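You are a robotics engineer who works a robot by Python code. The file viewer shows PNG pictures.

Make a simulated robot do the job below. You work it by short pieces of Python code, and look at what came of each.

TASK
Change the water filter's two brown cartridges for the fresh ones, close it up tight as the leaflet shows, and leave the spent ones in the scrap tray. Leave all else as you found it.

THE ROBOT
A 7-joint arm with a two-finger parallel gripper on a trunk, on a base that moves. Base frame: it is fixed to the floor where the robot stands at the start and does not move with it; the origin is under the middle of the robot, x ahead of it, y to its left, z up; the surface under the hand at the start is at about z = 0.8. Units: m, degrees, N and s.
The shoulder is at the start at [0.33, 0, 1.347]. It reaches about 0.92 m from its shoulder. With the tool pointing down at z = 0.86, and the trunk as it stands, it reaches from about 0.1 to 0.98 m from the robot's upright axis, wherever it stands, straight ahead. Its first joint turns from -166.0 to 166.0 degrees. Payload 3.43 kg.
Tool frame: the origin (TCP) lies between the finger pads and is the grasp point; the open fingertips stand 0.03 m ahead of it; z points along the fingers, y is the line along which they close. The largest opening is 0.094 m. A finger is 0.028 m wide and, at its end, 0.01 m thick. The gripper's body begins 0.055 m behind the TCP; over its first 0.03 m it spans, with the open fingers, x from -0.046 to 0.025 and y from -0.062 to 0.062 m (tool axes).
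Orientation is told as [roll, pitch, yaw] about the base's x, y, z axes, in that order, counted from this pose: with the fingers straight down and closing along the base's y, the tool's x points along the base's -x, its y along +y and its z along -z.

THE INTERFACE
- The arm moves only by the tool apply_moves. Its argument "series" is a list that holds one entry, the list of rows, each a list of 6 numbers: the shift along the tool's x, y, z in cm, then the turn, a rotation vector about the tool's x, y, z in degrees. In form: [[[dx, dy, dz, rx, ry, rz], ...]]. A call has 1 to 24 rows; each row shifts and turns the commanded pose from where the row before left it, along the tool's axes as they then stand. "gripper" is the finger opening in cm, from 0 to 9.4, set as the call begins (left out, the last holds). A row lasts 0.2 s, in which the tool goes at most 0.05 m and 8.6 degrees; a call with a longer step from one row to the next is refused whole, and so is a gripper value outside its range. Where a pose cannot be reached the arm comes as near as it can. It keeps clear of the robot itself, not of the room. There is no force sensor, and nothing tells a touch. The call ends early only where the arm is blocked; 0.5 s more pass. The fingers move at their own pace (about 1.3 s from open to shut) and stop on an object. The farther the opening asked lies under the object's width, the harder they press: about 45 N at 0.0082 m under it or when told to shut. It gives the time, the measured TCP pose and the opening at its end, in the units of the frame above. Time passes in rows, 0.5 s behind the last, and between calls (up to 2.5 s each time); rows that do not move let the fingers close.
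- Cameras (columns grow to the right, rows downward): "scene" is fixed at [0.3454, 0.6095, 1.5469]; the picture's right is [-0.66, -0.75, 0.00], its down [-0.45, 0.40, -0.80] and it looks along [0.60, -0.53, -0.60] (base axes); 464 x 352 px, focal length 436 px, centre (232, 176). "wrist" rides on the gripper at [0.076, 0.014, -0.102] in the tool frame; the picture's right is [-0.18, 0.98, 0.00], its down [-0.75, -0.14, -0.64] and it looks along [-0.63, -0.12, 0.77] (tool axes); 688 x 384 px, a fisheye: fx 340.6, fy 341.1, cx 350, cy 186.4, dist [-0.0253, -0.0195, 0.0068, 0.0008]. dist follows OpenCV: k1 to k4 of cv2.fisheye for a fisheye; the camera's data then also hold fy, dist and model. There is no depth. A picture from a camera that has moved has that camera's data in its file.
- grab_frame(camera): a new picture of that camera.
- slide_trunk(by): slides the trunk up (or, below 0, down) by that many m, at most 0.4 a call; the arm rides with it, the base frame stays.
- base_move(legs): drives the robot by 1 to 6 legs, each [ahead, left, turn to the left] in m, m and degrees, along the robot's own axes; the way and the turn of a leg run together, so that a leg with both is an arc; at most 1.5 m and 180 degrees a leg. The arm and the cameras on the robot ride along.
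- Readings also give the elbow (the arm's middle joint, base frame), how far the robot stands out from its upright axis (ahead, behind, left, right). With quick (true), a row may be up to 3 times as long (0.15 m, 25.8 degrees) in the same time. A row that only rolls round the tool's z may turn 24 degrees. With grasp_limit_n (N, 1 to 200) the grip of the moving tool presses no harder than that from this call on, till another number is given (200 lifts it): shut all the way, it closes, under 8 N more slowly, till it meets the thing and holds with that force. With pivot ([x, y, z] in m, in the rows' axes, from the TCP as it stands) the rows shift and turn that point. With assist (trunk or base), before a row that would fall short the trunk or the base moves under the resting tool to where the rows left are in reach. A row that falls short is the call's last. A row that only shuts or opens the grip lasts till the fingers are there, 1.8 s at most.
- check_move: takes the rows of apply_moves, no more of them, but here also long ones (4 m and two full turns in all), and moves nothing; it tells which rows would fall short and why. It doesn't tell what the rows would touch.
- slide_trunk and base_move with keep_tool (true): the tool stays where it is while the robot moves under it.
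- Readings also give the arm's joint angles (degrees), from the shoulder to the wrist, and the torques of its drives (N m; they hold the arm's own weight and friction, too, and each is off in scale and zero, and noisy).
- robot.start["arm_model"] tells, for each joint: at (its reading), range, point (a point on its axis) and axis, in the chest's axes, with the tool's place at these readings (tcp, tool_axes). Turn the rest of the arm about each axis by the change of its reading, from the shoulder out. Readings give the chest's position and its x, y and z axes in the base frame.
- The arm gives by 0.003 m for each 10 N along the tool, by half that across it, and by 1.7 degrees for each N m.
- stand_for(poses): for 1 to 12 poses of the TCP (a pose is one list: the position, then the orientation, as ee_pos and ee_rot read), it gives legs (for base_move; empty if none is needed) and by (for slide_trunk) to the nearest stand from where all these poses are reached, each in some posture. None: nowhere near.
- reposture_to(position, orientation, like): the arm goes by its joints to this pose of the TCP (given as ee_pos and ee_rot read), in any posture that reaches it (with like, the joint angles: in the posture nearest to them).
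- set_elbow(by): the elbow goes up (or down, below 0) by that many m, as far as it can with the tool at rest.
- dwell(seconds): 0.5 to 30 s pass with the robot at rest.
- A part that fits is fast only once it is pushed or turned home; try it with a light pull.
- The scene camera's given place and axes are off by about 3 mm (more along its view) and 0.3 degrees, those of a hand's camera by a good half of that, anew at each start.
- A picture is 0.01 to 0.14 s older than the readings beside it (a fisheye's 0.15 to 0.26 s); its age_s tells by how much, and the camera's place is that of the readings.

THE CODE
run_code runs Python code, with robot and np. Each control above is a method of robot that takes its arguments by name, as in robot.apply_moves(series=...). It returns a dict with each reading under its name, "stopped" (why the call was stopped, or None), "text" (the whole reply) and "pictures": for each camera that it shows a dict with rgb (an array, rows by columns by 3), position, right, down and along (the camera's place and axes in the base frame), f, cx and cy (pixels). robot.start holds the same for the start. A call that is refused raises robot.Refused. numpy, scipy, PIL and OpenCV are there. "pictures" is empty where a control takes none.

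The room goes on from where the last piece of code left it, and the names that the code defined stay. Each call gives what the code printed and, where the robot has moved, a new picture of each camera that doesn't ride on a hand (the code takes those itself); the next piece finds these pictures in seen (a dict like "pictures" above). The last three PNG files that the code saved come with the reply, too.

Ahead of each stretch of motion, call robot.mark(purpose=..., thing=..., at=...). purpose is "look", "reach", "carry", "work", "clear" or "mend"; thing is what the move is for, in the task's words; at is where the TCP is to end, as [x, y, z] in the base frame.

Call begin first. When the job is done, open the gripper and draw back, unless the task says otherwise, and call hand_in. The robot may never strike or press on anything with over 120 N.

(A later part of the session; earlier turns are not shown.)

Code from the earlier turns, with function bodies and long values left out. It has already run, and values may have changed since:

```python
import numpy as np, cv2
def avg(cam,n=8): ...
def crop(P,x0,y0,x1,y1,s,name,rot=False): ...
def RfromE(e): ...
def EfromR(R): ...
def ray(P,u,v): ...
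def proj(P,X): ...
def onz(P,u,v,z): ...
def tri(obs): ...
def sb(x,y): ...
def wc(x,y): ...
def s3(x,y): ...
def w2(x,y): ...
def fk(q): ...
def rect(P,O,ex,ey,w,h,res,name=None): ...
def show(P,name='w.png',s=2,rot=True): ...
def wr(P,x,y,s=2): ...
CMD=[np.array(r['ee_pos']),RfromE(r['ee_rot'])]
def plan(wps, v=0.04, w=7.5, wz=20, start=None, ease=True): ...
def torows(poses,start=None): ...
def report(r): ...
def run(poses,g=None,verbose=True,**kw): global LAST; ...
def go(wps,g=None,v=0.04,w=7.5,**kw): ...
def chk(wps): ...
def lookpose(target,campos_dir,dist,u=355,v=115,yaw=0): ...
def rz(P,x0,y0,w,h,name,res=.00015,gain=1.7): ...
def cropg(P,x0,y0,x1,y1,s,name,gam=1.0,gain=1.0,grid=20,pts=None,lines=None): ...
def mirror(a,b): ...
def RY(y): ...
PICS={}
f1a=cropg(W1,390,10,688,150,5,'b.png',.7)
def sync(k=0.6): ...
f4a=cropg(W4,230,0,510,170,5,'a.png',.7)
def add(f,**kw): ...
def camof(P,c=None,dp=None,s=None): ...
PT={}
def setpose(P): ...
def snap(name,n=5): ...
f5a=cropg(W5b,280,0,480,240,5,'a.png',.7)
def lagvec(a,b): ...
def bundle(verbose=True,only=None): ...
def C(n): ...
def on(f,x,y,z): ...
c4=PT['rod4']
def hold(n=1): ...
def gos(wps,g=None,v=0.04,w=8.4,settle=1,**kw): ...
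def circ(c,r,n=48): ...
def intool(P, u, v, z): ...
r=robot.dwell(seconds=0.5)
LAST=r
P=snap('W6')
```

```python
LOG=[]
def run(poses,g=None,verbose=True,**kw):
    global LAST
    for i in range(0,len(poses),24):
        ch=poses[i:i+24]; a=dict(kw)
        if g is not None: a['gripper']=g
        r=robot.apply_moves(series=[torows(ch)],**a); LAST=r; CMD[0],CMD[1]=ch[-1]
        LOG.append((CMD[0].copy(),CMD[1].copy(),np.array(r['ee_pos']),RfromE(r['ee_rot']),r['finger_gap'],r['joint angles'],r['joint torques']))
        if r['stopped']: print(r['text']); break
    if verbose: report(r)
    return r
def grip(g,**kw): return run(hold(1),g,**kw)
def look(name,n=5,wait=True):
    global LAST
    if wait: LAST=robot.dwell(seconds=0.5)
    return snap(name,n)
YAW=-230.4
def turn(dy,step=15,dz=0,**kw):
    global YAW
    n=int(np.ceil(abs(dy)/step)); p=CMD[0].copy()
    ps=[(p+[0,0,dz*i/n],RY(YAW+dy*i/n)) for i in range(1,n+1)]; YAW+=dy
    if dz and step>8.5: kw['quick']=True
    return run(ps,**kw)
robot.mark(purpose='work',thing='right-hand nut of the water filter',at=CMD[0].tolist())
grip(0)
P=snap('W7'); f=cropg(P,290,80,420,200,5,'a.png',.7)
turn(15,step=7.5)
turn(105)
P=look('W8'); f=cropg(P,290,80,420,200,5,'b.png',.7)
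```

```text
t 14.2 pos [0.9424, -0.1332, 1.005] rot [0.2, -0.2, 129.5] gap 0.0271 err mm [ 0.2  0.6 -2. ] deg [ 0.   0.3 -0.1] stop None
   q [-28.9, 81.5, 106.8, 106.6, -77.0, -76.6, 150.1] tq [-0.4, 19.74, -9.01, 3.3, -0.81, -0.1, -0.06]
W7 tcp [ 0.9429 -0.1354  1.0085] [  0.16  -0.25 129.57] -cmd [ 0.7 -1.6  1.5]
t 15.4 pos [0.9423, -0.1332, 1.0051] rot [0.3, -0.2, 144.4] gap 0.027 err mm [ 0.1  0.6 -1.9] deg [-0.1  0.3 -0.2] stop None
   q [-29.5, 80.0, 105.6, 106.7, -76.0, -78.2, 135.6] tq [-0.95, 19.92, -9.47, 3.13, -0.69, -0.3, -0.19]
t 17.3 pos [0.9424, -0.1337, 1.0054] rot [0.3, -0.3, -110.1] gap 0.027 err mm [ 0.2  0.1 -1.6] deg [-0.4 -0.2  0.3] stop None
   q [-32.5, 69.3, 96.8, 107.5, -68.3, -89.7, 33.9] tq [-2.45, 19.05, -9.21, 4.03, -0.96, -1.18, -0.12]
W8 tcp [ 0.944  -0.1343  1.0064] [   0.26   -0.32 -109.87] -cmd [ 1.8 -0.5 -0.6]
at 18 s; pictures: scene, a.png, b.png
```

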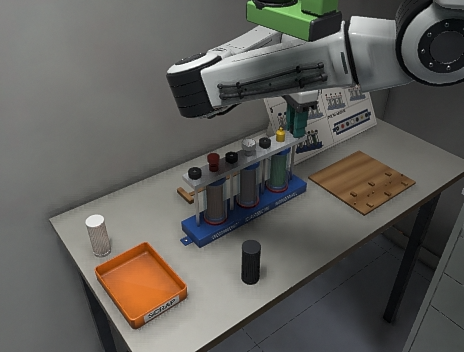

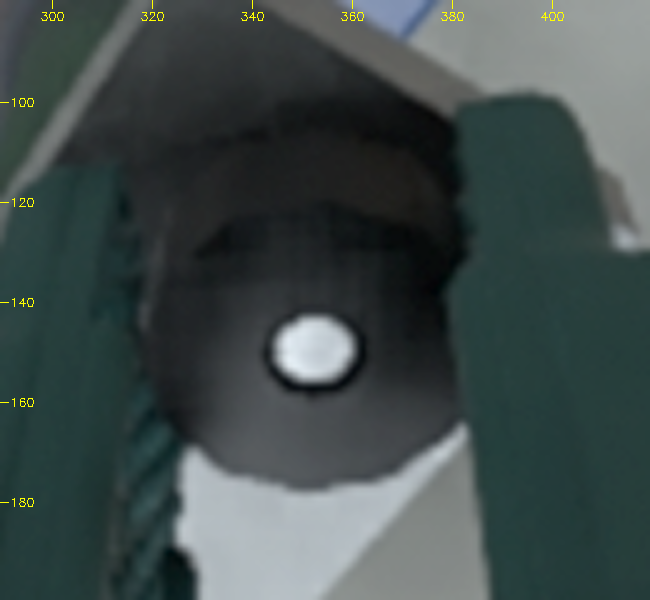

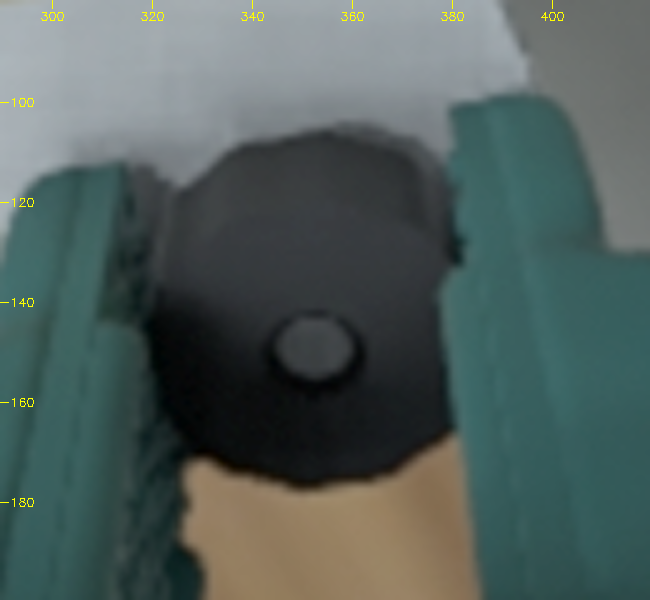

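```python
print(LAST['elbow'],LAST['chest position'])
turn(190,step=19,dz=0.003)
print(LAST['elbow'],LAST['chest position'])
P=look('W9'); f=cropg(P,290,80,420,200,5,'b.png',.7); show(P)
```

```text
[0.8938, 0.1951, 1.2246] [0.5815, 0.0394, 1.3612]
t 20.3 pos [0.9429, -0.1341, 1.0081] rot [0.0, -0.1, 79.7] gap 0.027 err mm [ 0.7 -0.3 -1.9] deg [ 0.1 -0.   0.1] stop None
   q [-34.1, 56.8, 86.7, 108.4, -58.8, -102.6, -149.5] tq [-1.9, 18.16, -10.68, 6.0, -1.31, -0.82, -0.14]
[0.8591, 0.1825, 1.1602] [0.5817, 0.0394, 1.3615]
W9 tcp [ 0.9422 -0.1328  1.0067] [ 0.11 -0.27 79.89] -cmd [ 0.   1.  -3.3]
at 21 s; pictures: scene, b.png, w.png
```

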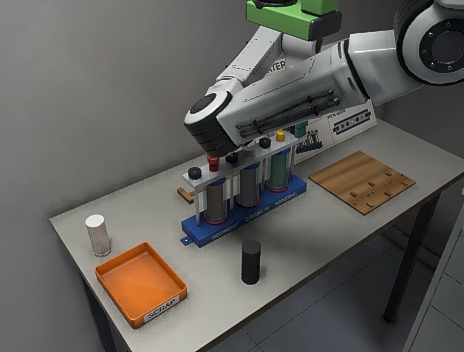

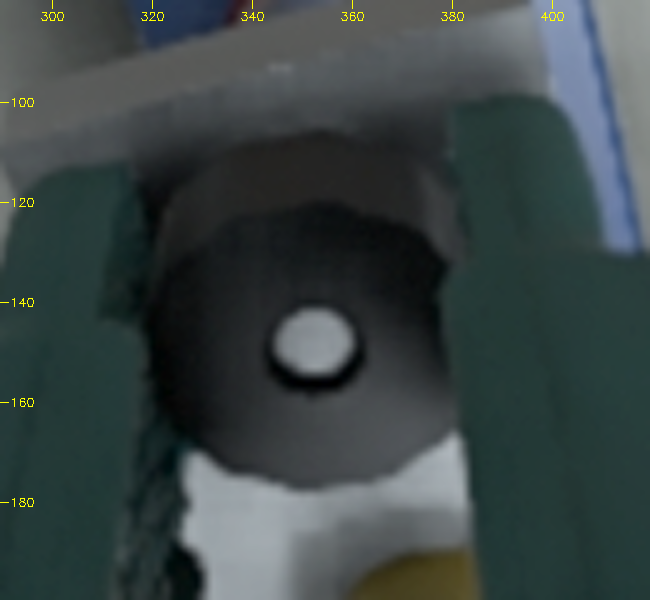

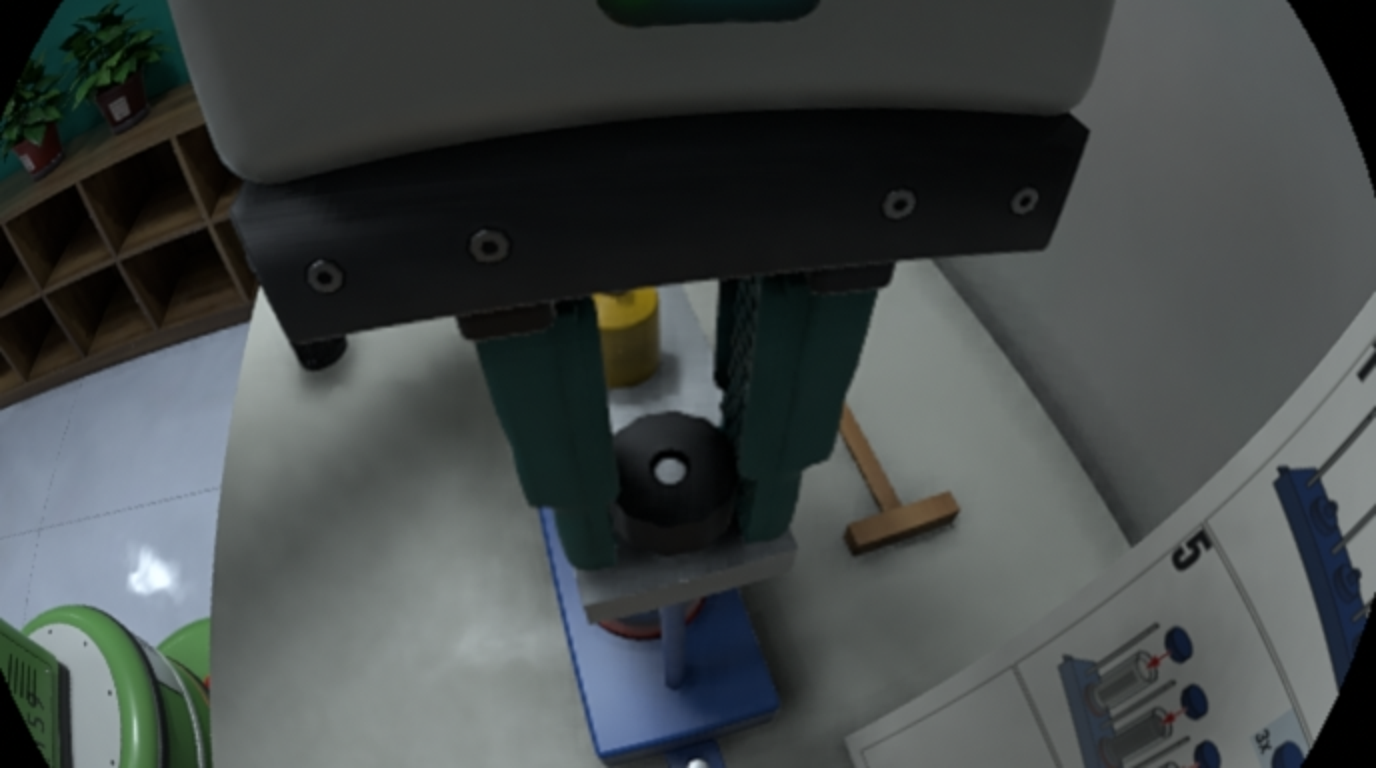

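```python
go([(CMD[0]+[0,0,.003],None)])
r=robot.set_elbow(by=0.18); LAST=r; report(r); print(r['elbow'],r['chest position'])
P=look('W10'); f=cropg(P,290,80,420,200,5,'b.png',.7)
```

```text
t 21.1 pos [0.9429, -0.1341, 1.0081] rot [0.0, -0.1, 79.7] gap 0.027 err mm [ 0.7 -0.3 -4.9] deg [ 0.1 -0.   0.1] stop None
   q [-34.1, 56.8, 86.7, 108.4, -58.9, -102.7, -149.6] tq [-1.55, 19.96, -12.67, 8.17, -1.96, -0.81, -0.04]
t 22.7 pos [0.9429, -0.134, 1.0081] rot [0.1, 0.0, 79.7] gap 0.027 err mm [ 0.7 -0.2 -4.9] deg [0.  0.1 0.1] stop None
   q [-25.9, 89.7, 113.4, 106.9, -82.5, -67.7, -162.1] tq [-2.9, 23.25, -13.14, 3.62, -1.88, -0.46, -0.09]
[0.9273, 0.1681, 1.3419] [0.5817, 0.0388, 1.3577]
W10 tcp [ 0.9424 -0.1342  1.0073] [ 0.05  0.04 79.76] -cmd [ 0.2 -0.4 -5.7]
at 23 s; pictures: scene, b.png
```

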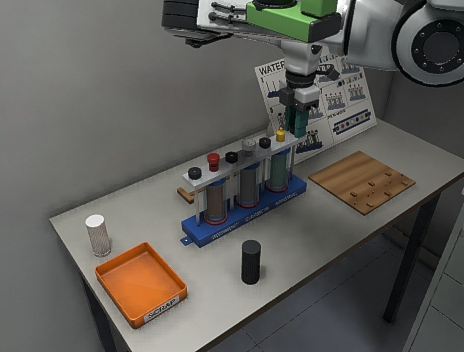

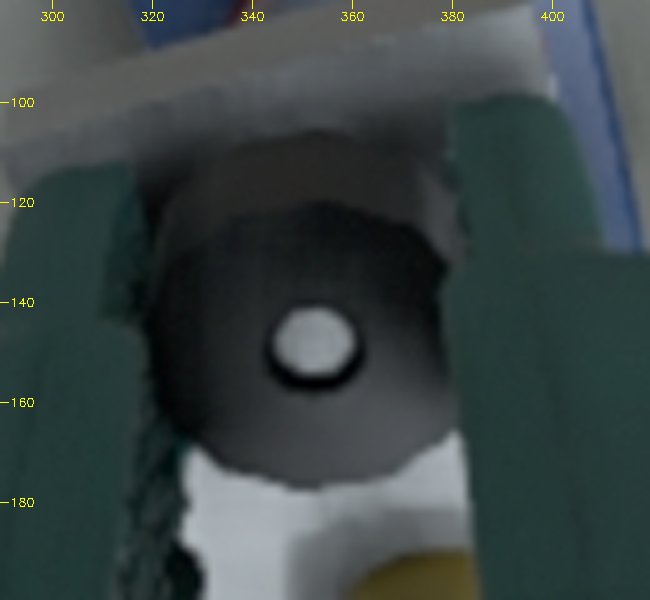

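```python
def rewind(dy,z,g=3.5):
    global YAW
    n=int(np.ceil(abs(dy)/24)); p=CMD[0].copy(); dz=z-p[2]
    ps=hold(1)+[(p+[0,0,dz*max(0,(i-n+2))/2],RY(YAW+dy*i/n)) for i in range(1,n+1)]; YAW+=dy
    return run(ps,g,quick=True)
rewind(-300,1.010); print(LAST['elbow'],LAST['chest position'])
P=snap('W11'); f=cropg(P,290,80,420,200,5,'a.png',.7)
grip(0)
turn(60,20,dz=.004)
for i in range(4):
    if np.array(LAST['ee_pos'])[2]-CMD[0][2]>-0.0015 and i>0: break
    turn(62,21)
print(YAW,LAST['elbow'],LAST['chest position'])
P=look('W12'); f=cropg(P,290,80,420,200,5,'b.png',.7)
```

```text
t 26.9 pos [0.9426, -0.1334, 1.0097] rot [0.0, -0.3, 139.3] gap 0.0349 err mm [ 0.4  0.4 -0.3] deg [ 0.2  0.2 -0.3] stop None
   q [-22.3, 96.9, 120.2, 106.7, -88.5, -59.2, 137.7] tq [0.41, 20.58, -8.14, 2.08, -0.81, -0.01, -0.06]
[0.935, 0.1502, 1.3871] [0.5813, 0.0392, 1.3574]
W11 tcp [ 0.9412 -0.1332  1.0092] [  0.24  -0.33 139.62] -cmd [-1.   0.6 -0.8]
t 27.6 pos [0.9424, -0.1332, 1.011] rot [0.0, -0.3, 139.3] gap 0.027 err mm [0.2 0.6 1. ] deg [ 0.2  0.2 -0.3] stop None
   q [-22.2, 97.0, 120.2, 106.8, -88.5, -59.3, 137.6] tq [-0.74, 20.22, -8.64, 1.63, -0.78, 0.04, -0.11]
t 28.7 pos [0.9423, -0.1337, 1.0113] rot [0.0, -0.2, -160.4] gap 0.027 err mm [ 0.1  0.1 -2.7] deg [-0.1  0.2  0. ] stop None
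   q [-22.8, 96.1, 119.3, 106.9, -87.7, -60.1, 77.4] tq [-1.27, 23.27, -11.37, 1.6, -1.02, -0.14, -0.09]
t 29.7 pos [0.9431, -0.1346, 1.0115] rot [-0.1, -0.3, -98.4] gap 0.027 err mm [ 0.9 -0.8 -2.5] deg [-0.3  0.1 -0. ] stop None
   q [-23.6, 94.9, 117.7, 107.1, -86.5, -61.8, 15.3] tq [-2.12, 23.7, -10.64, 1.4, -1.18, -1.13, -0.09]
t 30.7 pos [0.9431, -0.135, 1.0108] rot [-0.1, -0.1, -36.2] gap 0.027 err mm [ 0.9 -1.2 -3.2] deg [-0.1 -0.   0.2] stop None
   q [-23.9, 94.4, 117.0, 107.2, -86.0, -62.7, -46.9] tq [-1.76, 22.96, -10.47, 2.09, -1.45, -0.76, -0.05]
t 31.7 pos [0.9429, -0.1338, 1.0107] rot [0.0, -0.1, 26.0] gap 0.027 err mm [ 0.7  0.  -3.3] deg [ 0.  -0.1  0.4] stop None
   q [-24.6, 93.3, 115.6, 107.2, -85.3, -64.6, -108.9] tq [-0.49, 21.6, -10.32, 3.46, -1.95, -0.54, -0.08]
t 32.8 pos [0.9421, -0.1339, 1.0108] rot [0.1, -0.1, 87.7] gap 0.027 err mm [-0.1 -0.1 -3.2] deg [0.1 0.1 0.1] stop None
   q [-25.6, 91.0, 113.8, 107.2, -83.5, -67.1, -170.4] tq [-1.01, 22.93, -12.85, 1.86, -1.6, -0.33, -0.07]
87.6 [0.9316, 0.1713, 1.3479] [0.5822, 0.0405, 1.3584]
W12 tcp [ 0.9411 -0.1337  1.0121] [ 0.12 -0.2  87.86] -cmd [-1.1  0.1 -1.9]
at 33 s; pictures: scene, a.png, b.png
```

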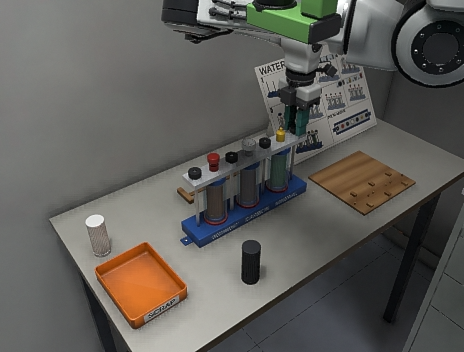

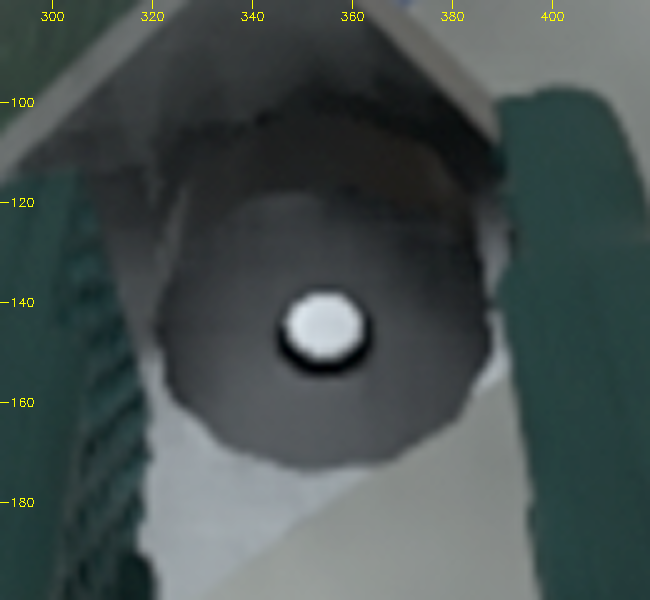

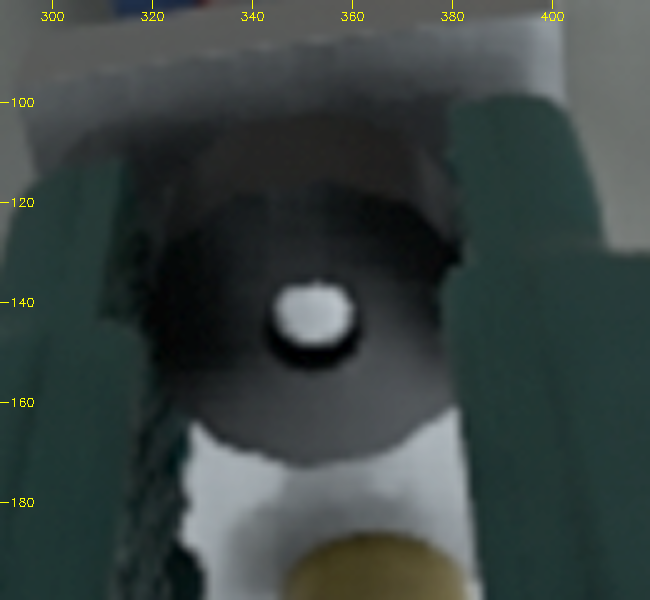

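```python
TOT=618
rewind(-330,1.011)
grip(0)
turn(66,22,dz=.005); TOT+=66
for i in range(4):
    if np.array(LAST['ee_pos'])[2]-CMD[0][2]>-0.0015: break
    turn(66,22); TOT+=66
print(YAW,TOT,LAST['elbow'],LAST['chest position'])
P=look('W13'); f=cropg(P,290,80,420,200,5,'b.png',.7)
```

```text
t 37.0 pos [0.9416, -0.1332, 1.0109] rot [0.1, -0.3, 117.6] gap 0.0352 err mm [-0.6  0.6 -0.1] deg [0.2 0.2 0. ] stop None
   q [-23.9, 91.9, 117.3, 105.8, -84.2, -63.5, 159.5] tq [-0.88, 19.65, -8.66, 1.87, -0.84, 0.02, 0.01]
t 37.7 pos [0.9417, -0.1328, 1.0116] rot [0.1, -0.3, 117.5] gap 0.0269 err mm [-0.5  1.   0.6] deg [ 0.2  0.2 -0.1] stop None
   q [-23.9, 91.9, 117.2, 105.8, -84.3, -63.5, 159.6] tq [-1.24, 20.45, -8.53, 1.84, -0.4, 0.03, -0.19]
t 38.7 pos [0.9415, -0.1331, 1.0118] rot [0.2, -0.3, -176.3] gap 0.0269 err mm [-0.7  0.7 -4.2] deg [-0.2  0.3  0.1] stop None
   q [-25.5, 88.3, 114.7, 105.7, -81.5, -66.7, 94.1] tq [-2.36, 24.54, -12.71, 2.86, -1.39, -0.63, -0.09]
t 39.8 pos [0.9426, -0.1348, 1.0118] rot [0.0, -0.3, -110.2] gap 0.0269 err mm [ 0.4 -1.  -4.2] deg [-0.3  0.1  0.2] stop None
   q [-27.4, 84.5, 111.1, 106.0, -78.6, -71.2, 28.8] tq [-2.89, 23.84, -12.54, 2.99, -1.34, -0.95, -0.01]
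t 40.7 pos [0.9431, -0.1348, 1.012] rot [0.0, 0.0, -44.3] gap 0.0269 err mm [ 0.9 -1.  -4. ] deg [0.  0.  0.1] stop None
   q [-29.1, 79.7, 107.0, 105.9, -75.1, -76.8, -35.8] tq [-1.51, 22.34, -13.7, 3.71, -1.75, -0.68, -0.08]
t 41.7 pos [0.9436, -0.1343, 1.0134] rot [-0.1, 0.1, 21.8] gap 0.0269 err mm [ 1.4 -0.5 -2.6] deg [-0.1  0.1  0.2] stop None
   q [-31.2, 73.5, 101.6, 106.3, -70.9, -83.9, -99.6] tq [-1.39, 21.84, -13.32, 4.56, -1.68, -0.87, -0.13]
t 42.8 pos [0.9432, -0.134, 1.0136] rot [0.1, 0.0, 87.6] gap 0.0269 err mm [ 1.  -0.2 -2.4] deg [ 0.   0.1 -0. ] stop None
   q [-33.1, 65.9, 95.5, 106.9, -65.5, -92.0, -162.2] tq [-1.82, 20.83, -12.84, 5.97, -1.07, -0.35, -0.07]
87.6 948 [0.8858, 0.1918, 1.2206] [0.582, 0.0396, 1.3762]
W13 tcp [ 0.9424 -0.134   1.0131] [ 0.21  0.03 88.04] -cmd [ 0.2 -0.2 -2.9]
at 43 s; pictures: scene, b.png
```

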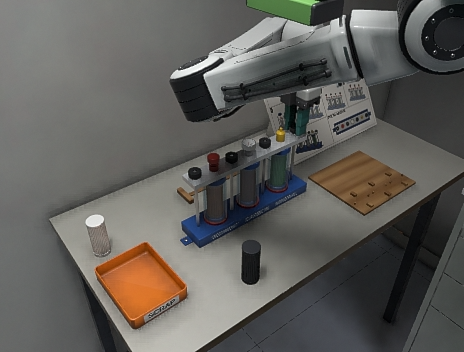

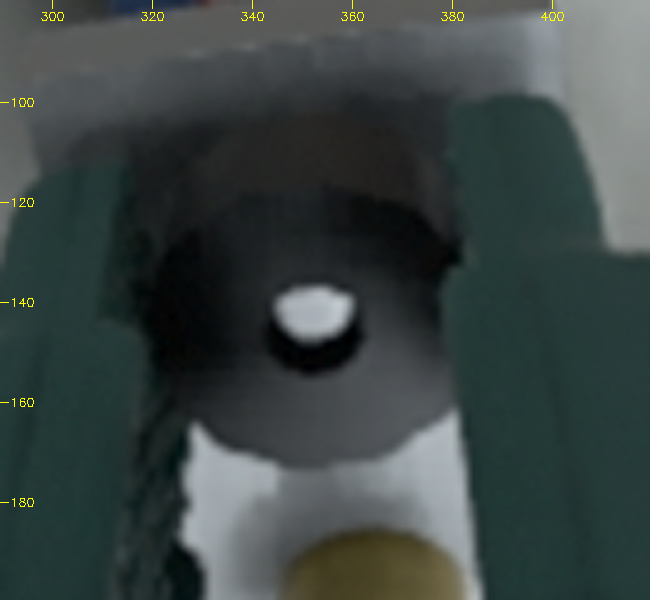

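```python
rewind(-330,1.012)
grip(0)
turn(66,22,dz=.005); TOT+=66
for i in range(4):
    if np.array(LAST['ee_pos'])[2]-CMD[0][2]>-0.0012: break
    turn(66,22); TOT+=66
print(YAW,TOT,LAST['elbow'],LAST['chest position'])
P=look('W14'); f=cropg(P,290,80,420,200,5,'b.png',.7)
```

```text
t 47.1 pos [0.942, -0.1335, 1.0125] rot [0.4, 0.0, 117.6] gap 0.0352 err mm [-0.2  0.3  0.5] deg [-0.2  0.4 -0. ] stop None
   q [-24.3, 90.1, 117.3, 105.3, -82.6, -63.6, 159.8] tq [-0.09, 20.08, -9.23, 2.04, -0.87, 0.03, -0.06]
t 48.3 pos [0.9415, -0.1325, 1.0135] rot [0.4, 0.0, 117.6] gap 0.027 err mm [-0.7  1.3  1.5] deg [-0.2  0.4 -0. ] stop None
   q [-24.3, 90.0, 117.2, 105.2, -82.7, -63.7, 159.8] tq [-0.64, 18.79, -7.61, 1.29, -0.3, 0.0, -0.08]
t 49.4 pos [0.9422, -0.1339, 1.013] rot [0.2, -0.1, -176.4] gap 0.027 err mm [ 0.  -0.1 -4. ] deg [-0.2  0.1  0. ] stop None
   q [-25.9, 86.6, 114.3, 105.3, -79.8, -67.4, 94.2] tq [-1.25, 23.83, -12.08, 2.67, -1.09, -0.32, -0.05]
t 50.3 pos [0.9426, -0.1344, 1.0132] rot [-0.1, -0.2, -110.3] gap 0.027 err mm [ 0.4 -0.6 -3.8] deg [-0.2  0.2  0.1] stop None
   q [-27.7, 82.7, 110.4, 105.4, -77.3, -72.3, 29.3] tq [-2.83, 22.85, -12.36, 1.57, -0.92, -0.79, -0.03]
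t 51.5 pos [0.9422, -0.1348, 1.0163] rot [-0.2, -0.2, -44.6] gap 0.027 err mm [ 0.  -1.  -0.7] deg [-0.3 -0.  -0.2] stop None
   q [-30.0, 77.4, 105.5, 106.0, -73.4, -78.7, -34.8] tq [-1.01, 19.11, -8.23, 3.33, -1.04, -0.83, -0.15]
-44.400000000000006 1146 [0.9117, 0.1909, 1.2952] [0.5825, 0.0391, 1.3855]
W14 tcp [ 0.943  -0.1331  1.0171] [ -0.18  -0.03 -43.97] -cmd [0.8 0.7 0.1]
at 52 s; pictures: scene, b.png
```

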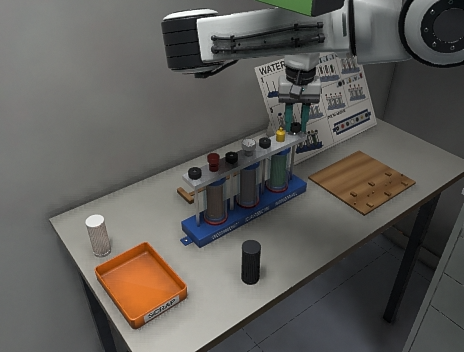

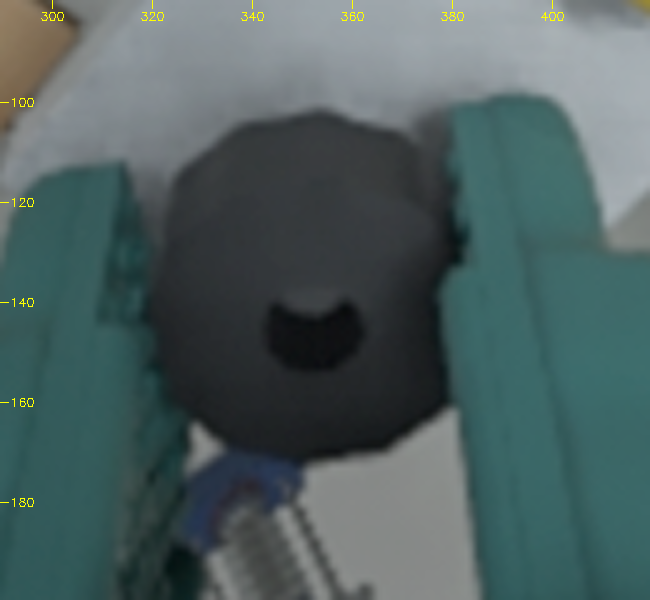

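```python
def flow(wps,vmax=0.045,wmax=8.4,acc=0.018,blend=0.04):
    """wps: (p, yaw or None[, speed limit on the leg into it, m/row]); rounded corners, ramped speed; returns poses"""
    global YAW
    pts=[np.r_[CMD[0],YAW]]; lim=[]
    for w in wps:
        pts.append(np.r_[w[0],pts[-1][3] if w[1] is None else w[1]]); lim.append(w[2] if len(w)>2 else vmax)
    pts=np.array(pts); D=[];V=[]; n=len(pts)-1
    L=[max(np.linalg.norm(pts[i+1,:3]-pts[i,:3]),1e-6) for i in range(n)]
    b=[0]+[min(blend,.45*L[i-1],.45*L[i]) for i in range(1,n)]+[0]
    for i in range(n):
        a=pts[i]+(pts[i+1]-pts[i])*b[i]/L[i]; c=pts[i+1]-(pts[i+1]-pts[i])*b[i+1]/L[i]
        for t in np.linspace(0,1,60,endpoint=False): D.append(a+(c-a)*t); V.append(lim[i])
        if i<n-1:
            d=pts[i+1]+(pts[i+2]-pts[i+1])*b[i+1]/L[i+1]
            for t in np.linspace(0,1,40,endpoint=False): D.append((1-t)**2*c+2*t*(1-t)*pts[i+1]+t*t*d); V.append(lim[i]+(lim[i+1]-lim[i])*t)
    D.append(pts[-1]);V.append(lim[-1]); D=np.array(D);V=np.array(V,float)
    ds=np.linalg.norm(np.diff(D[:,:3],axis=0),axis=1); dy=np.abs(np.diff(D[:,3]))
    V[0]=min(V[0],acc*.7);V[-1]=min(V[-1],acc*.5)
    for i in range(1,len(V)): V[i]=min(V[i],np.sqrt(V[i-1]**2+2*acc*ds[i-1]))
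    for i in range(len(V)-2,-1,-1): V[i]=min(V[i],np.sqrt(V[i+1]**2+2*acc*ds[i]))
    dt=np.maximum(ds/(.5*(V[1:]+V[:-1])),dy/wmax)+1e-9; T=np.r_[0,np.cumsum(dt)]; N=max(1,int(np.ceil(T[-1]-1e-3)))
    S=np.stack([np.interp(np.arange(1,N+1)*T[-1]/N,T,D[:,k]) for k in range(4)],1)
    YAW=float(pts[-1,3]); return [(s[:3],RY(s[3])) for s in S]
def mv(wps,g=None,wmax=8.4,vmax=0.045,blend=.04,pre=0,**kw):
    h=hold(pre); ps=flow(wps,vmax,wmax,blend=blend)
    if wmax>8.5: kw['quick']=True
    r=run(h+ps,g,**kw); print('   rows',len(ps),'elbow',r['elbow'],'chest z',r['chest position'][2]); return r
NUT={4:np.array([0.80,-0.15]),3:np.array([0.803,-0.108]),2:np.array([0.806,-0.066]),1:np.array([0.809,-0.024])}
p=CMD[0].copy(); s=NUT[4]
robot.mark(purpose='carry',thing='right-hand nut of the water filter',at=[*s,0.8355])
mv([(p+[0,0,.032],None,.015),([0.85,-0.146,1.04],-65),([*s,0.93],-94.5),([*s,0.848],None)])
P=look('W15'); show(P); f=cropg(P,290,60,420,200,5,'b.png',.7)
```

```text
t 54.7 pos [0.7998, -0.1515, 0.8464] rot [0.0, 0.0, -94.6] gap 0.027 err mm [-0.2 -1.5 -1.6] deg [ 0.   0.  -0.1] stop None
   q [-19.8, 66.5, 127.3, 107.4, -53.1, -65.8, -9.3] tq [-0.59, 16.08, -7.16, 6.07, -0.92, -0.09, -0.08]
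   rows 11 elbow [0.903, 0.1217, 1.2099] chest z 1.3762
W15 tcp [ 0.8008 -0.1505  0.8483] [  0.09  -0.01 -94.31] -cmd [ 0.8 -0.5  0.3]
at 55 s; pictures: scene, w.png, b.png
```

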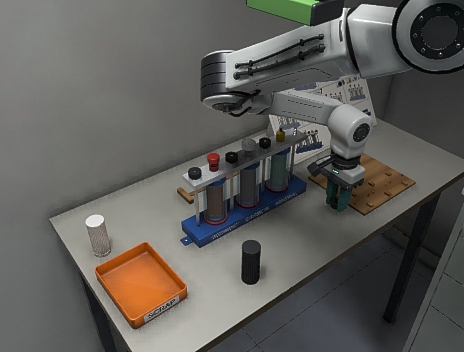

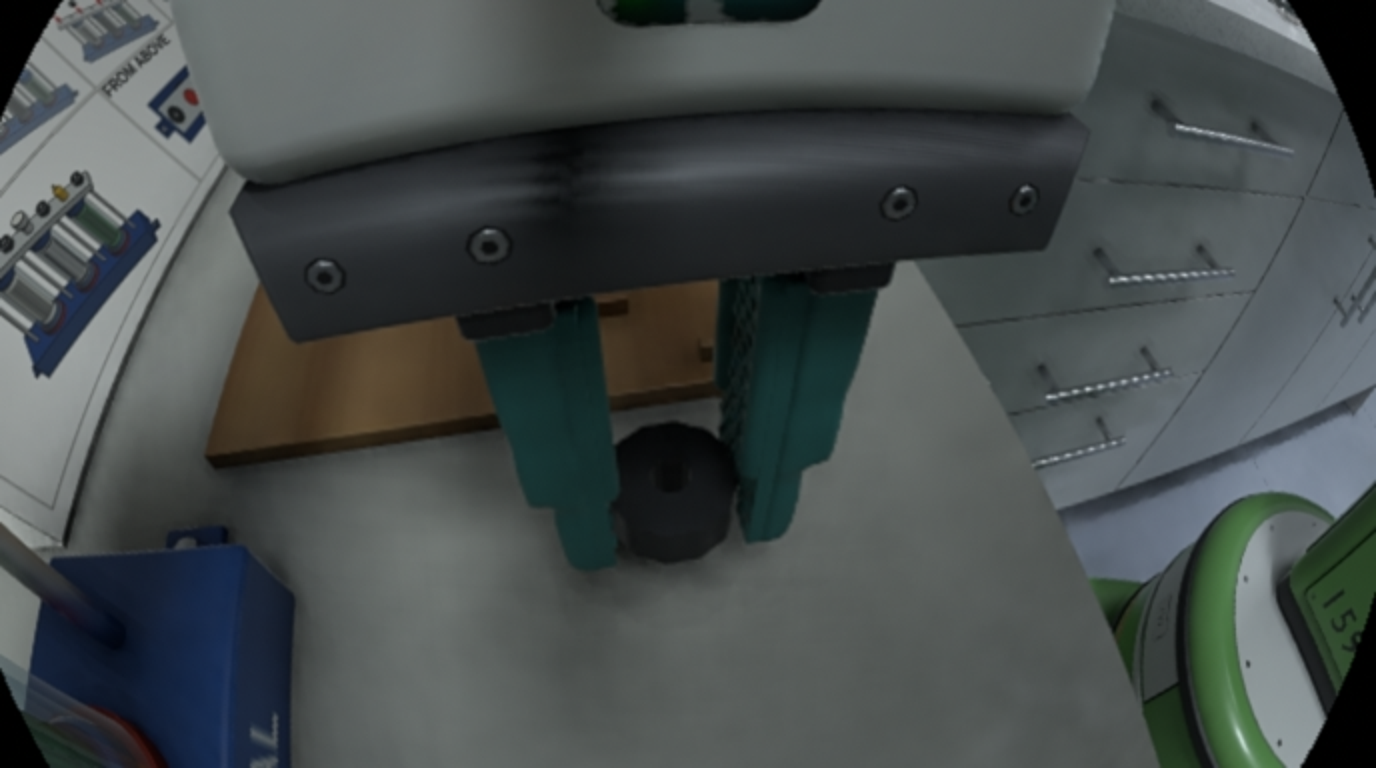

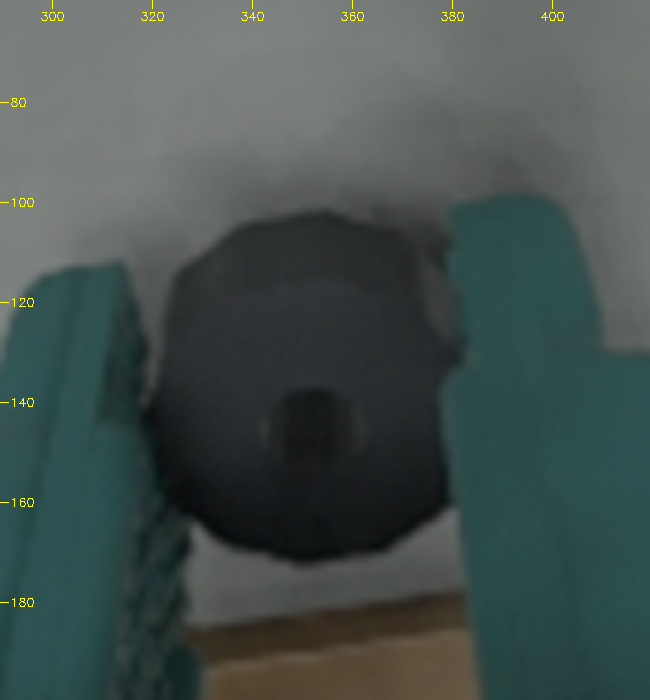

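```python
W15=PICS['W15']
g1=cropg(W15,520,60,688,180,7,'a.png',.6)
W6=PICS['W6']
def zat(P,u,v,xy):
    o,d=ray(camof(P),u,v); t=((np.array(xy[:2])-o[:2])@d[:2])/(d[:2]@d[:2]); return o+t*d
for n,xy,k in [('boardtop',(206,455),'boardBL'),('boardbot',(215,467),'boardBL'),('basetop',(243,547),'baseFR'),('basebot',(295,597),'baseFR')]:
    print(n,zat(*wr(W15,*xy),PT[k]),PT[k])
```

```text
boardtop [ 0.9359 -0.2043  0.8064] [ 0.9357 -0.2045  0.8053]
boardbot [ 0.936  -0.2042  0.8   ] [ 0.9357 -0.2045  0.8053]
basetop [ 0.9019 -0.1543  0.8279] [ 0.9018 -0.1543  0.828 ]
basebot [ 0.9018 -0.1543  0.7999] [ 0.9018 -0.1543  0.828 ]
at 55 s; pictures: a.png
```

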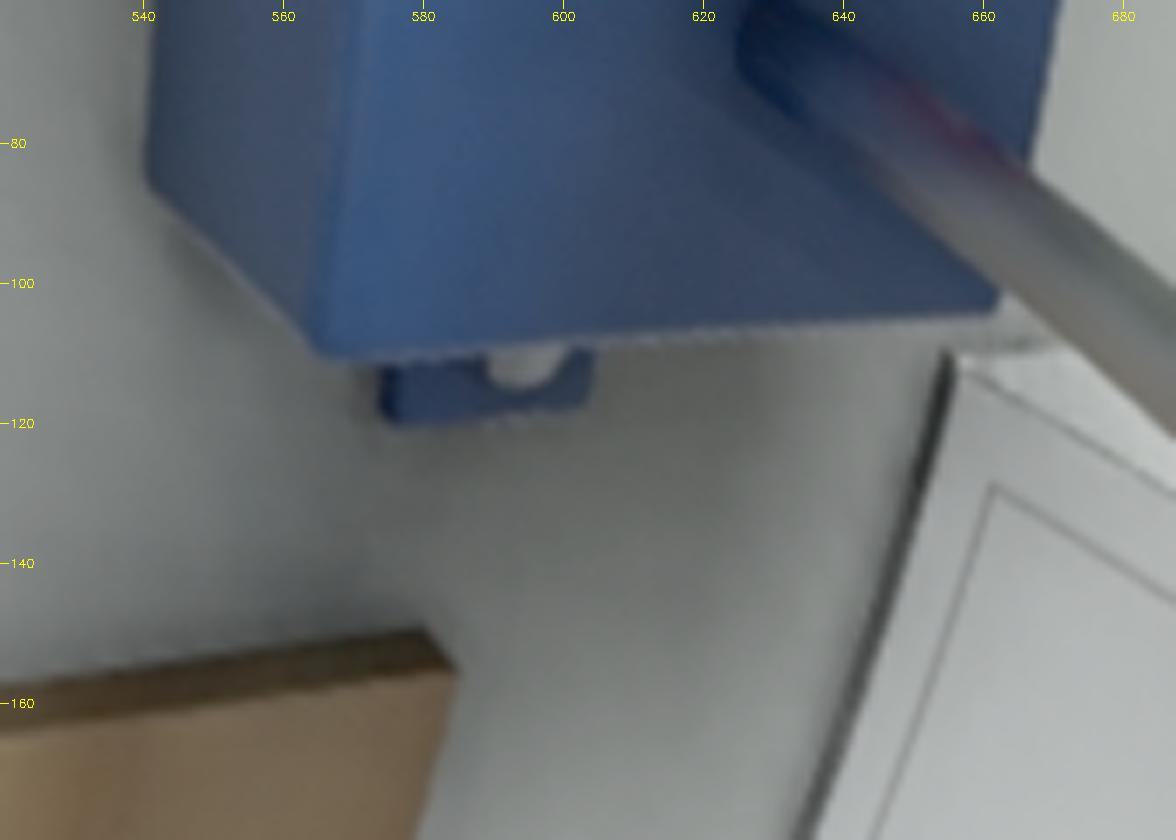

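```python
U=np.array([np.sin(np.radians(4.48)),np.cos(np.radians(4.48))]); V=np.array([U[1],-U[0]])
ROD={i:np.array([0.9423,-0.1339])+(4-i)*0.1*U for i in (1,2,3,4)}
mv([([*NUT[4],0.8352],None,.008)])
robot.mark(purpose='clear',thing='right-hand nut of the water filter',at=[*NUT[4],0.87])
grip(4.0)
P=snap('W16'); f=cropg(P,290,60,420,200,5,'b.png',.7)
def to_nut(i,name):
    p=CMD[0].copy()
    robot.mark(purpose='reach',thing=name,at=[*ROD[i],1.011])
    mv([([p[0],p[1],0.93],None),([0.85,(p[1]+ROD[i][1])/2,1.065],-175),([*ROD[i],1.07],-242),([*ROD[i],1.011],None,.02)],wmax=22,blend=.035)
to_nut(3,'second nut from the right')
P=look('W17'); c=np.r_[ROD[3],.991]
f=cropg(P,270,60,450,240,5,'a.png',.7,lines=[proj(C('W17'),circ(c,.0146)),proj(C('W17'),circ(c,.0035))])
```

```text
t 55.9 pos [0.8005, -0.1503, 0.8355] rot [0.0, 0.1, -94.6] gap 0.027 err mm [ 0.5 -0.3  0.3] deg [ 0.1 -0.  -0.1] stop None
   q [-19.9, 66.1, 127.5, 106.9, -52.9, -65.5, -9.0] tq [-0.89, 15.68, -6.73, 5.24, -0.75, 0.06, -0.04]
   rows 2 elbow [0.9031, 0.1232, 1.1973] chest z 1.3685
t 56.8 pos [0.8013, -0.1507, 0.8349] rot [0.0, 0.0, -94.6] gap 0.04 err mm [ 1.3 -0.7 -0.3] deg [ 0.   0.  -0.1] stop None
   q [-19.8, 66.0, 127.5, 106.8, -52.9, -65.5, -9.0] tq [-0.12, 15.59, -7.26, 5.3, -0.76, -0.13, -0.13]
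W16 tcp [ 0.801  -0.1486  0.8343] [  0.1    0.07 -94.38] -cmd [ 1.   1.4 -0.9]
t 59.8 pos [0.9494, -0.0338, 1.009] rot [0.4, -0.3, 117.8] gap 0.04 err mm [-0.7  0.4 -2. ] deg [ 0.1  0.5 -0.2] stop None
   q [-35.6, 99.7, 124.3, 110.9, -87.7, -54.8, 169.3] tq [-1.6, 19.67, -8.17, 2.01, -0.83, -0.14, -0.1]
   rows 12 elbow [0.9003, 0.2292, 1.4061] chest z 1.3641
W17 tcp [ 0.9498 -0.0351  1.0105] [  0.36  -0.39 118.05] -cmd [-0.3 -0.9 -0.5]
at 60 s; pictures: scene, b.png, a.png
```

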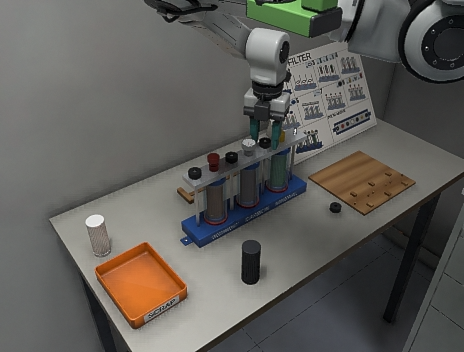

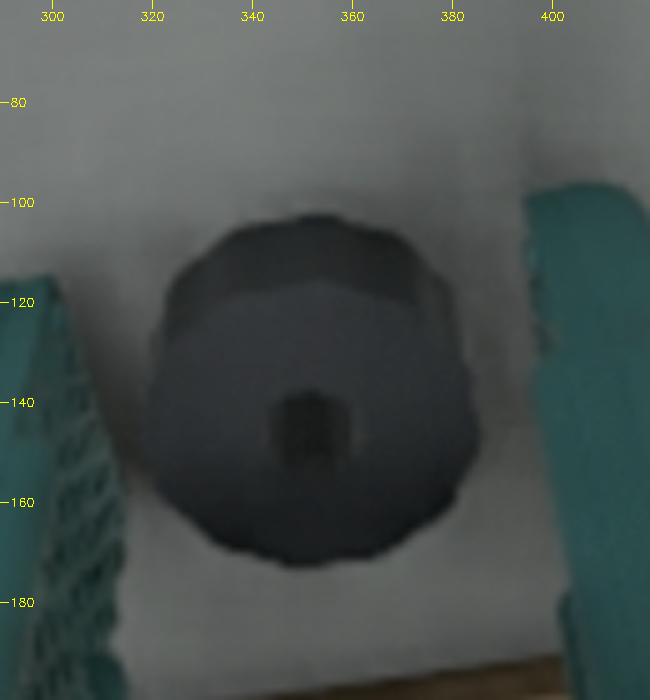

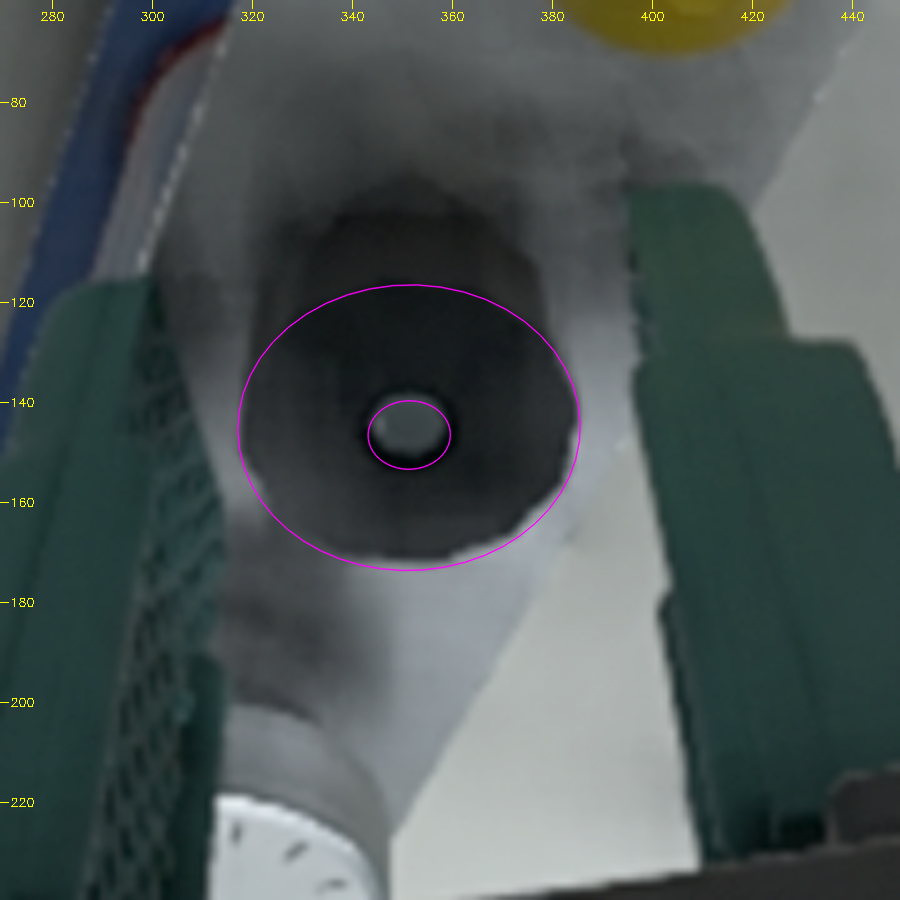

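```python
PITCH=.00125/360
def stroke(dy,pull=0,first=None,step=24):
    global YAW
    p=CMD[0].copy(); a=[]
    if first: a=[np.sign(dy)*first]
    s=a[-1] if a else 0; n=int(np.ceil(abs(dy-s)/step)); a+=list(s+(dy-s)*np.arange(1,n+1)/n)
    ps=[(p+[0,0,PITCH*x+pull*min(1,abs(x)/90)],RY(YAW+x)) for x in a]; YAW+=dy
    return run(hold(1)+ps,0,quick=True)
def rewind(dy,z=None,g=3.5,lift=.008):
    global YAW
    n=int(np.ceil(abs(dy)/24)); p=CMD[0].copy(); z=p[2] if z is None else z
    zs=np.full(n,max(z,p[2])+lift); zs[0]=p[2]+lift*.6; zs[-1]=z
    ps=hold(1)+[(np.r_[p[:2],zs[i-1]],RY(YAW+dy*i/n)) for i in range(1,n+1)]; YAW+=dy
    return run(ps,g,quick=True)
robot.mark(purpose='work',thing='second nut from the right',at=CMD[0].tolist())
t0=LAST['clock']
grip(0); stroke(330,first=10); print(LAST['elbow'])
P=snap('W18'); f=cropg(P,270,60,450,240,4,'a.png',.7)
rewind(-330)
P=snap('W19'); f=cropg(P,270,60,450,240,4,'b.png',.7)
```

```text
t 61.0 pos [0.9503, -0.0343, 1.01] rot [0.3, -0.3, 117.8] gap 0.0276 err mm [ 0.2 -0.1 -1. ] deg [ 0.1  0.4 -0.2] stop None
   q [-35.7, 99.8, 124.2, 110.8, -87.7, -54.9, 169.3] tq [-0.39, 19.69, -7.72, 1.65, -0.79, -0.05, -0.02]
t 64.7 pos [0.9504, -0.0351, 1.0117] rot [0.0, 0.0, 88.4] gap 0.0276 err mm [ 0.3 -0.9 -0.4] deg [0.  0.  0.4] stop None
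   q [-43.5, 85.4, 111.4, 111.1, -77.4, -71.9, -159.0] tq [0.16, 18.46, -9.76, 3.85, -1.51, 0.12, -0.08]
[0.8752, 0.2664, 1.3279]
W18 tcp [ 0.9482 -0.0325  1.013 ] [ 0.01 -0.05 88.53] -cmd [-1.9  1.7  0.8]
t 68.8 pos [0.9509, -0.035, 1.0131] rot [-0.1, -0.1, 117.8] gap 0.0345 err mm [ 0.8 -0.8  1. ] deg [ 0.1 -0.  -0.2] stop None
   q [-36.3, 98.9, 123.0, 111.0, -86.6, -56.3, 168.9] tq [-0.75, 19.31, -8.25, 1.66, -0.86, -0.06, -0.11]
W19 tcp [ 0.9498 -0.0341  1.0131] [ -0.02  -0.27 118.14] -cmd [-0.3  0.1  0.9]
at 69 s; pictures: scene, a.png, b.png
```

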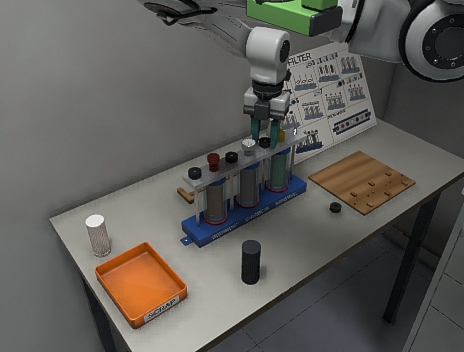

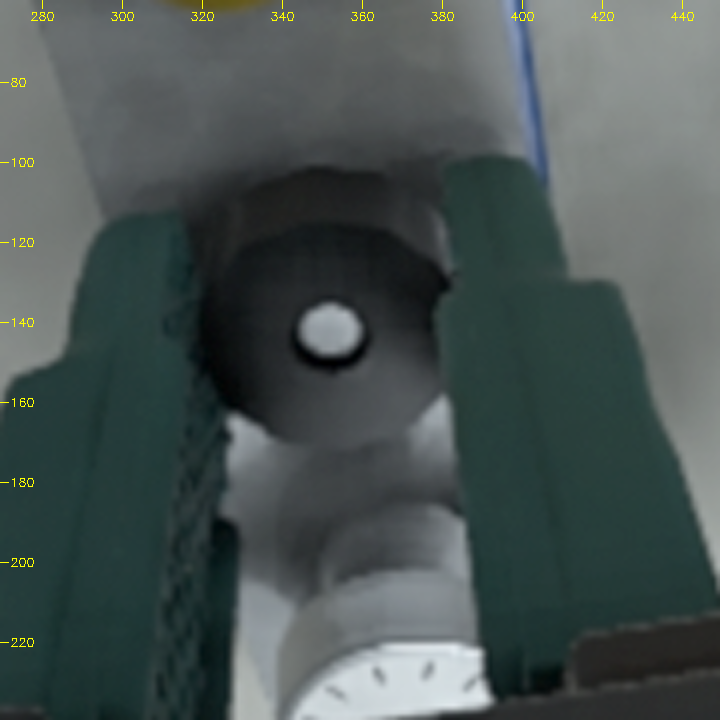

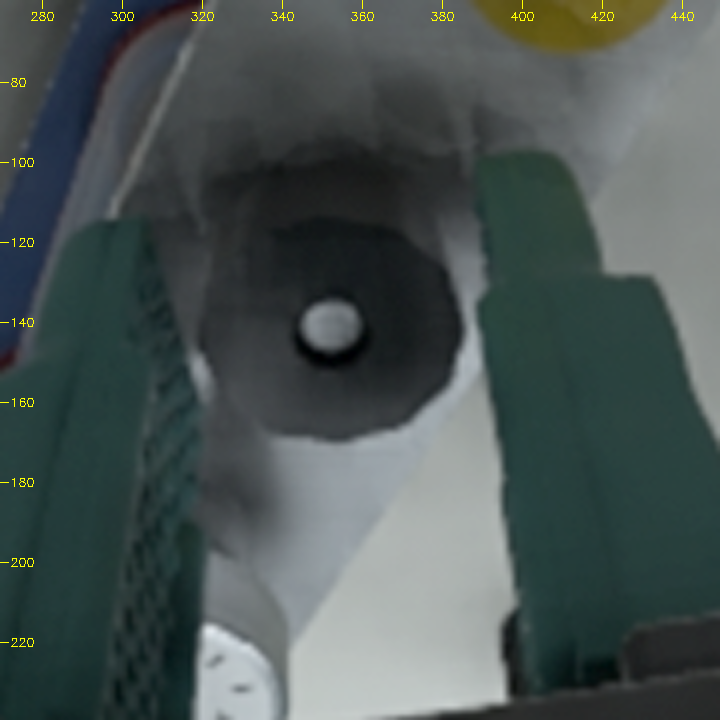

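```python
stroke(330); rewind(-330); stroke(330); rewind(-330); stroke(170,pull=.005)
print(YAW,CMD[0],LAST['elbow'])
P=snap('W20'); f=cropg(P,270,60,450,240,4,'a.png',.7)
```

```text
t 72.7 pos [0.9499, -0.0347, 1.0136] rot [0.0, 0.2, 88.0] gap 0.0277 err mm [-0.2 -0.5  0.3] deg [-0.2  0.   0. ] stop None
   q [-44.6, 82.8, 109.1, 111.2, -76.0, -75.0, -157.6] tq [-1.13, 19.37, -9.05, 2.89, -0.52, 0.04, -0.09]
t 76.6 pos [0.9502, -0.0342, 1.0133] rot [0.2, -0.1, 117.8] gap 0.0347 err mm [0.1 0.  0. ] deg [-0.   0.2 -0.2] stop None
   q [-36.8, 97.0, 122.7, 110.4, -85.1, -57.1, 169.3] tq [-0.55, 19.79, -8.31, 1.37, -0.86, -0.04, -0.06]
t 80.5 pos [0.9498, -0.0336, 1.0152] rot [0.1, -0.1, 88.2] gap 0.0278 err mm [-0.3  0.6  0.8] deg [0.1 0.1 0.2] stop None
   q [-46.9, 76.2, 104.5, 111.2, -71.8, -82.1, -155.5] tq [-1.5, 19.03, -10.87, 3.73, -0.65, 0.1, -0.13]
t 84.4 pos [0.95, -0.0332, 1.0151] rot [0.3, -0.3, 117.9] gap 0.0345 err mm [-0.1  1.   0.7] deg [ 0.1  0.4 -0.1] stop None
   q [-37.4, 95.1, 121.8, 109.8, -84.1, -58.6, 169.6] tq [-1.15, 20.42, -8.45, 2.41, -0.87, -0.1, -0.18]
t 87.2 pos [0.9505, -0.0333, 1.0205] rot [-0.2, -0.1, -72.0] gap 0.0277 err mm [0.4 0.9 0.5] deg [-0.2  0.2 -0. ] stop None
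   q [-42.7, 86.9, 113.0, 110.8, -78.6, -69.7, 1.4] tq [-0.94, 18.79, -8.69, 2.49, -0.79, -0.24, -0.14]
-72.0 [ 0.9501 -0.0342  1.02  ] [0.8744, 0.2659, 1.345]
W20 tcp [ 0.9497 -0.0338  1.021 ] [ -0.24  -0.17 -72.01] -cmd [-0.4  0.4  1. ]
at 87 s; pictures: scene, a.png
```

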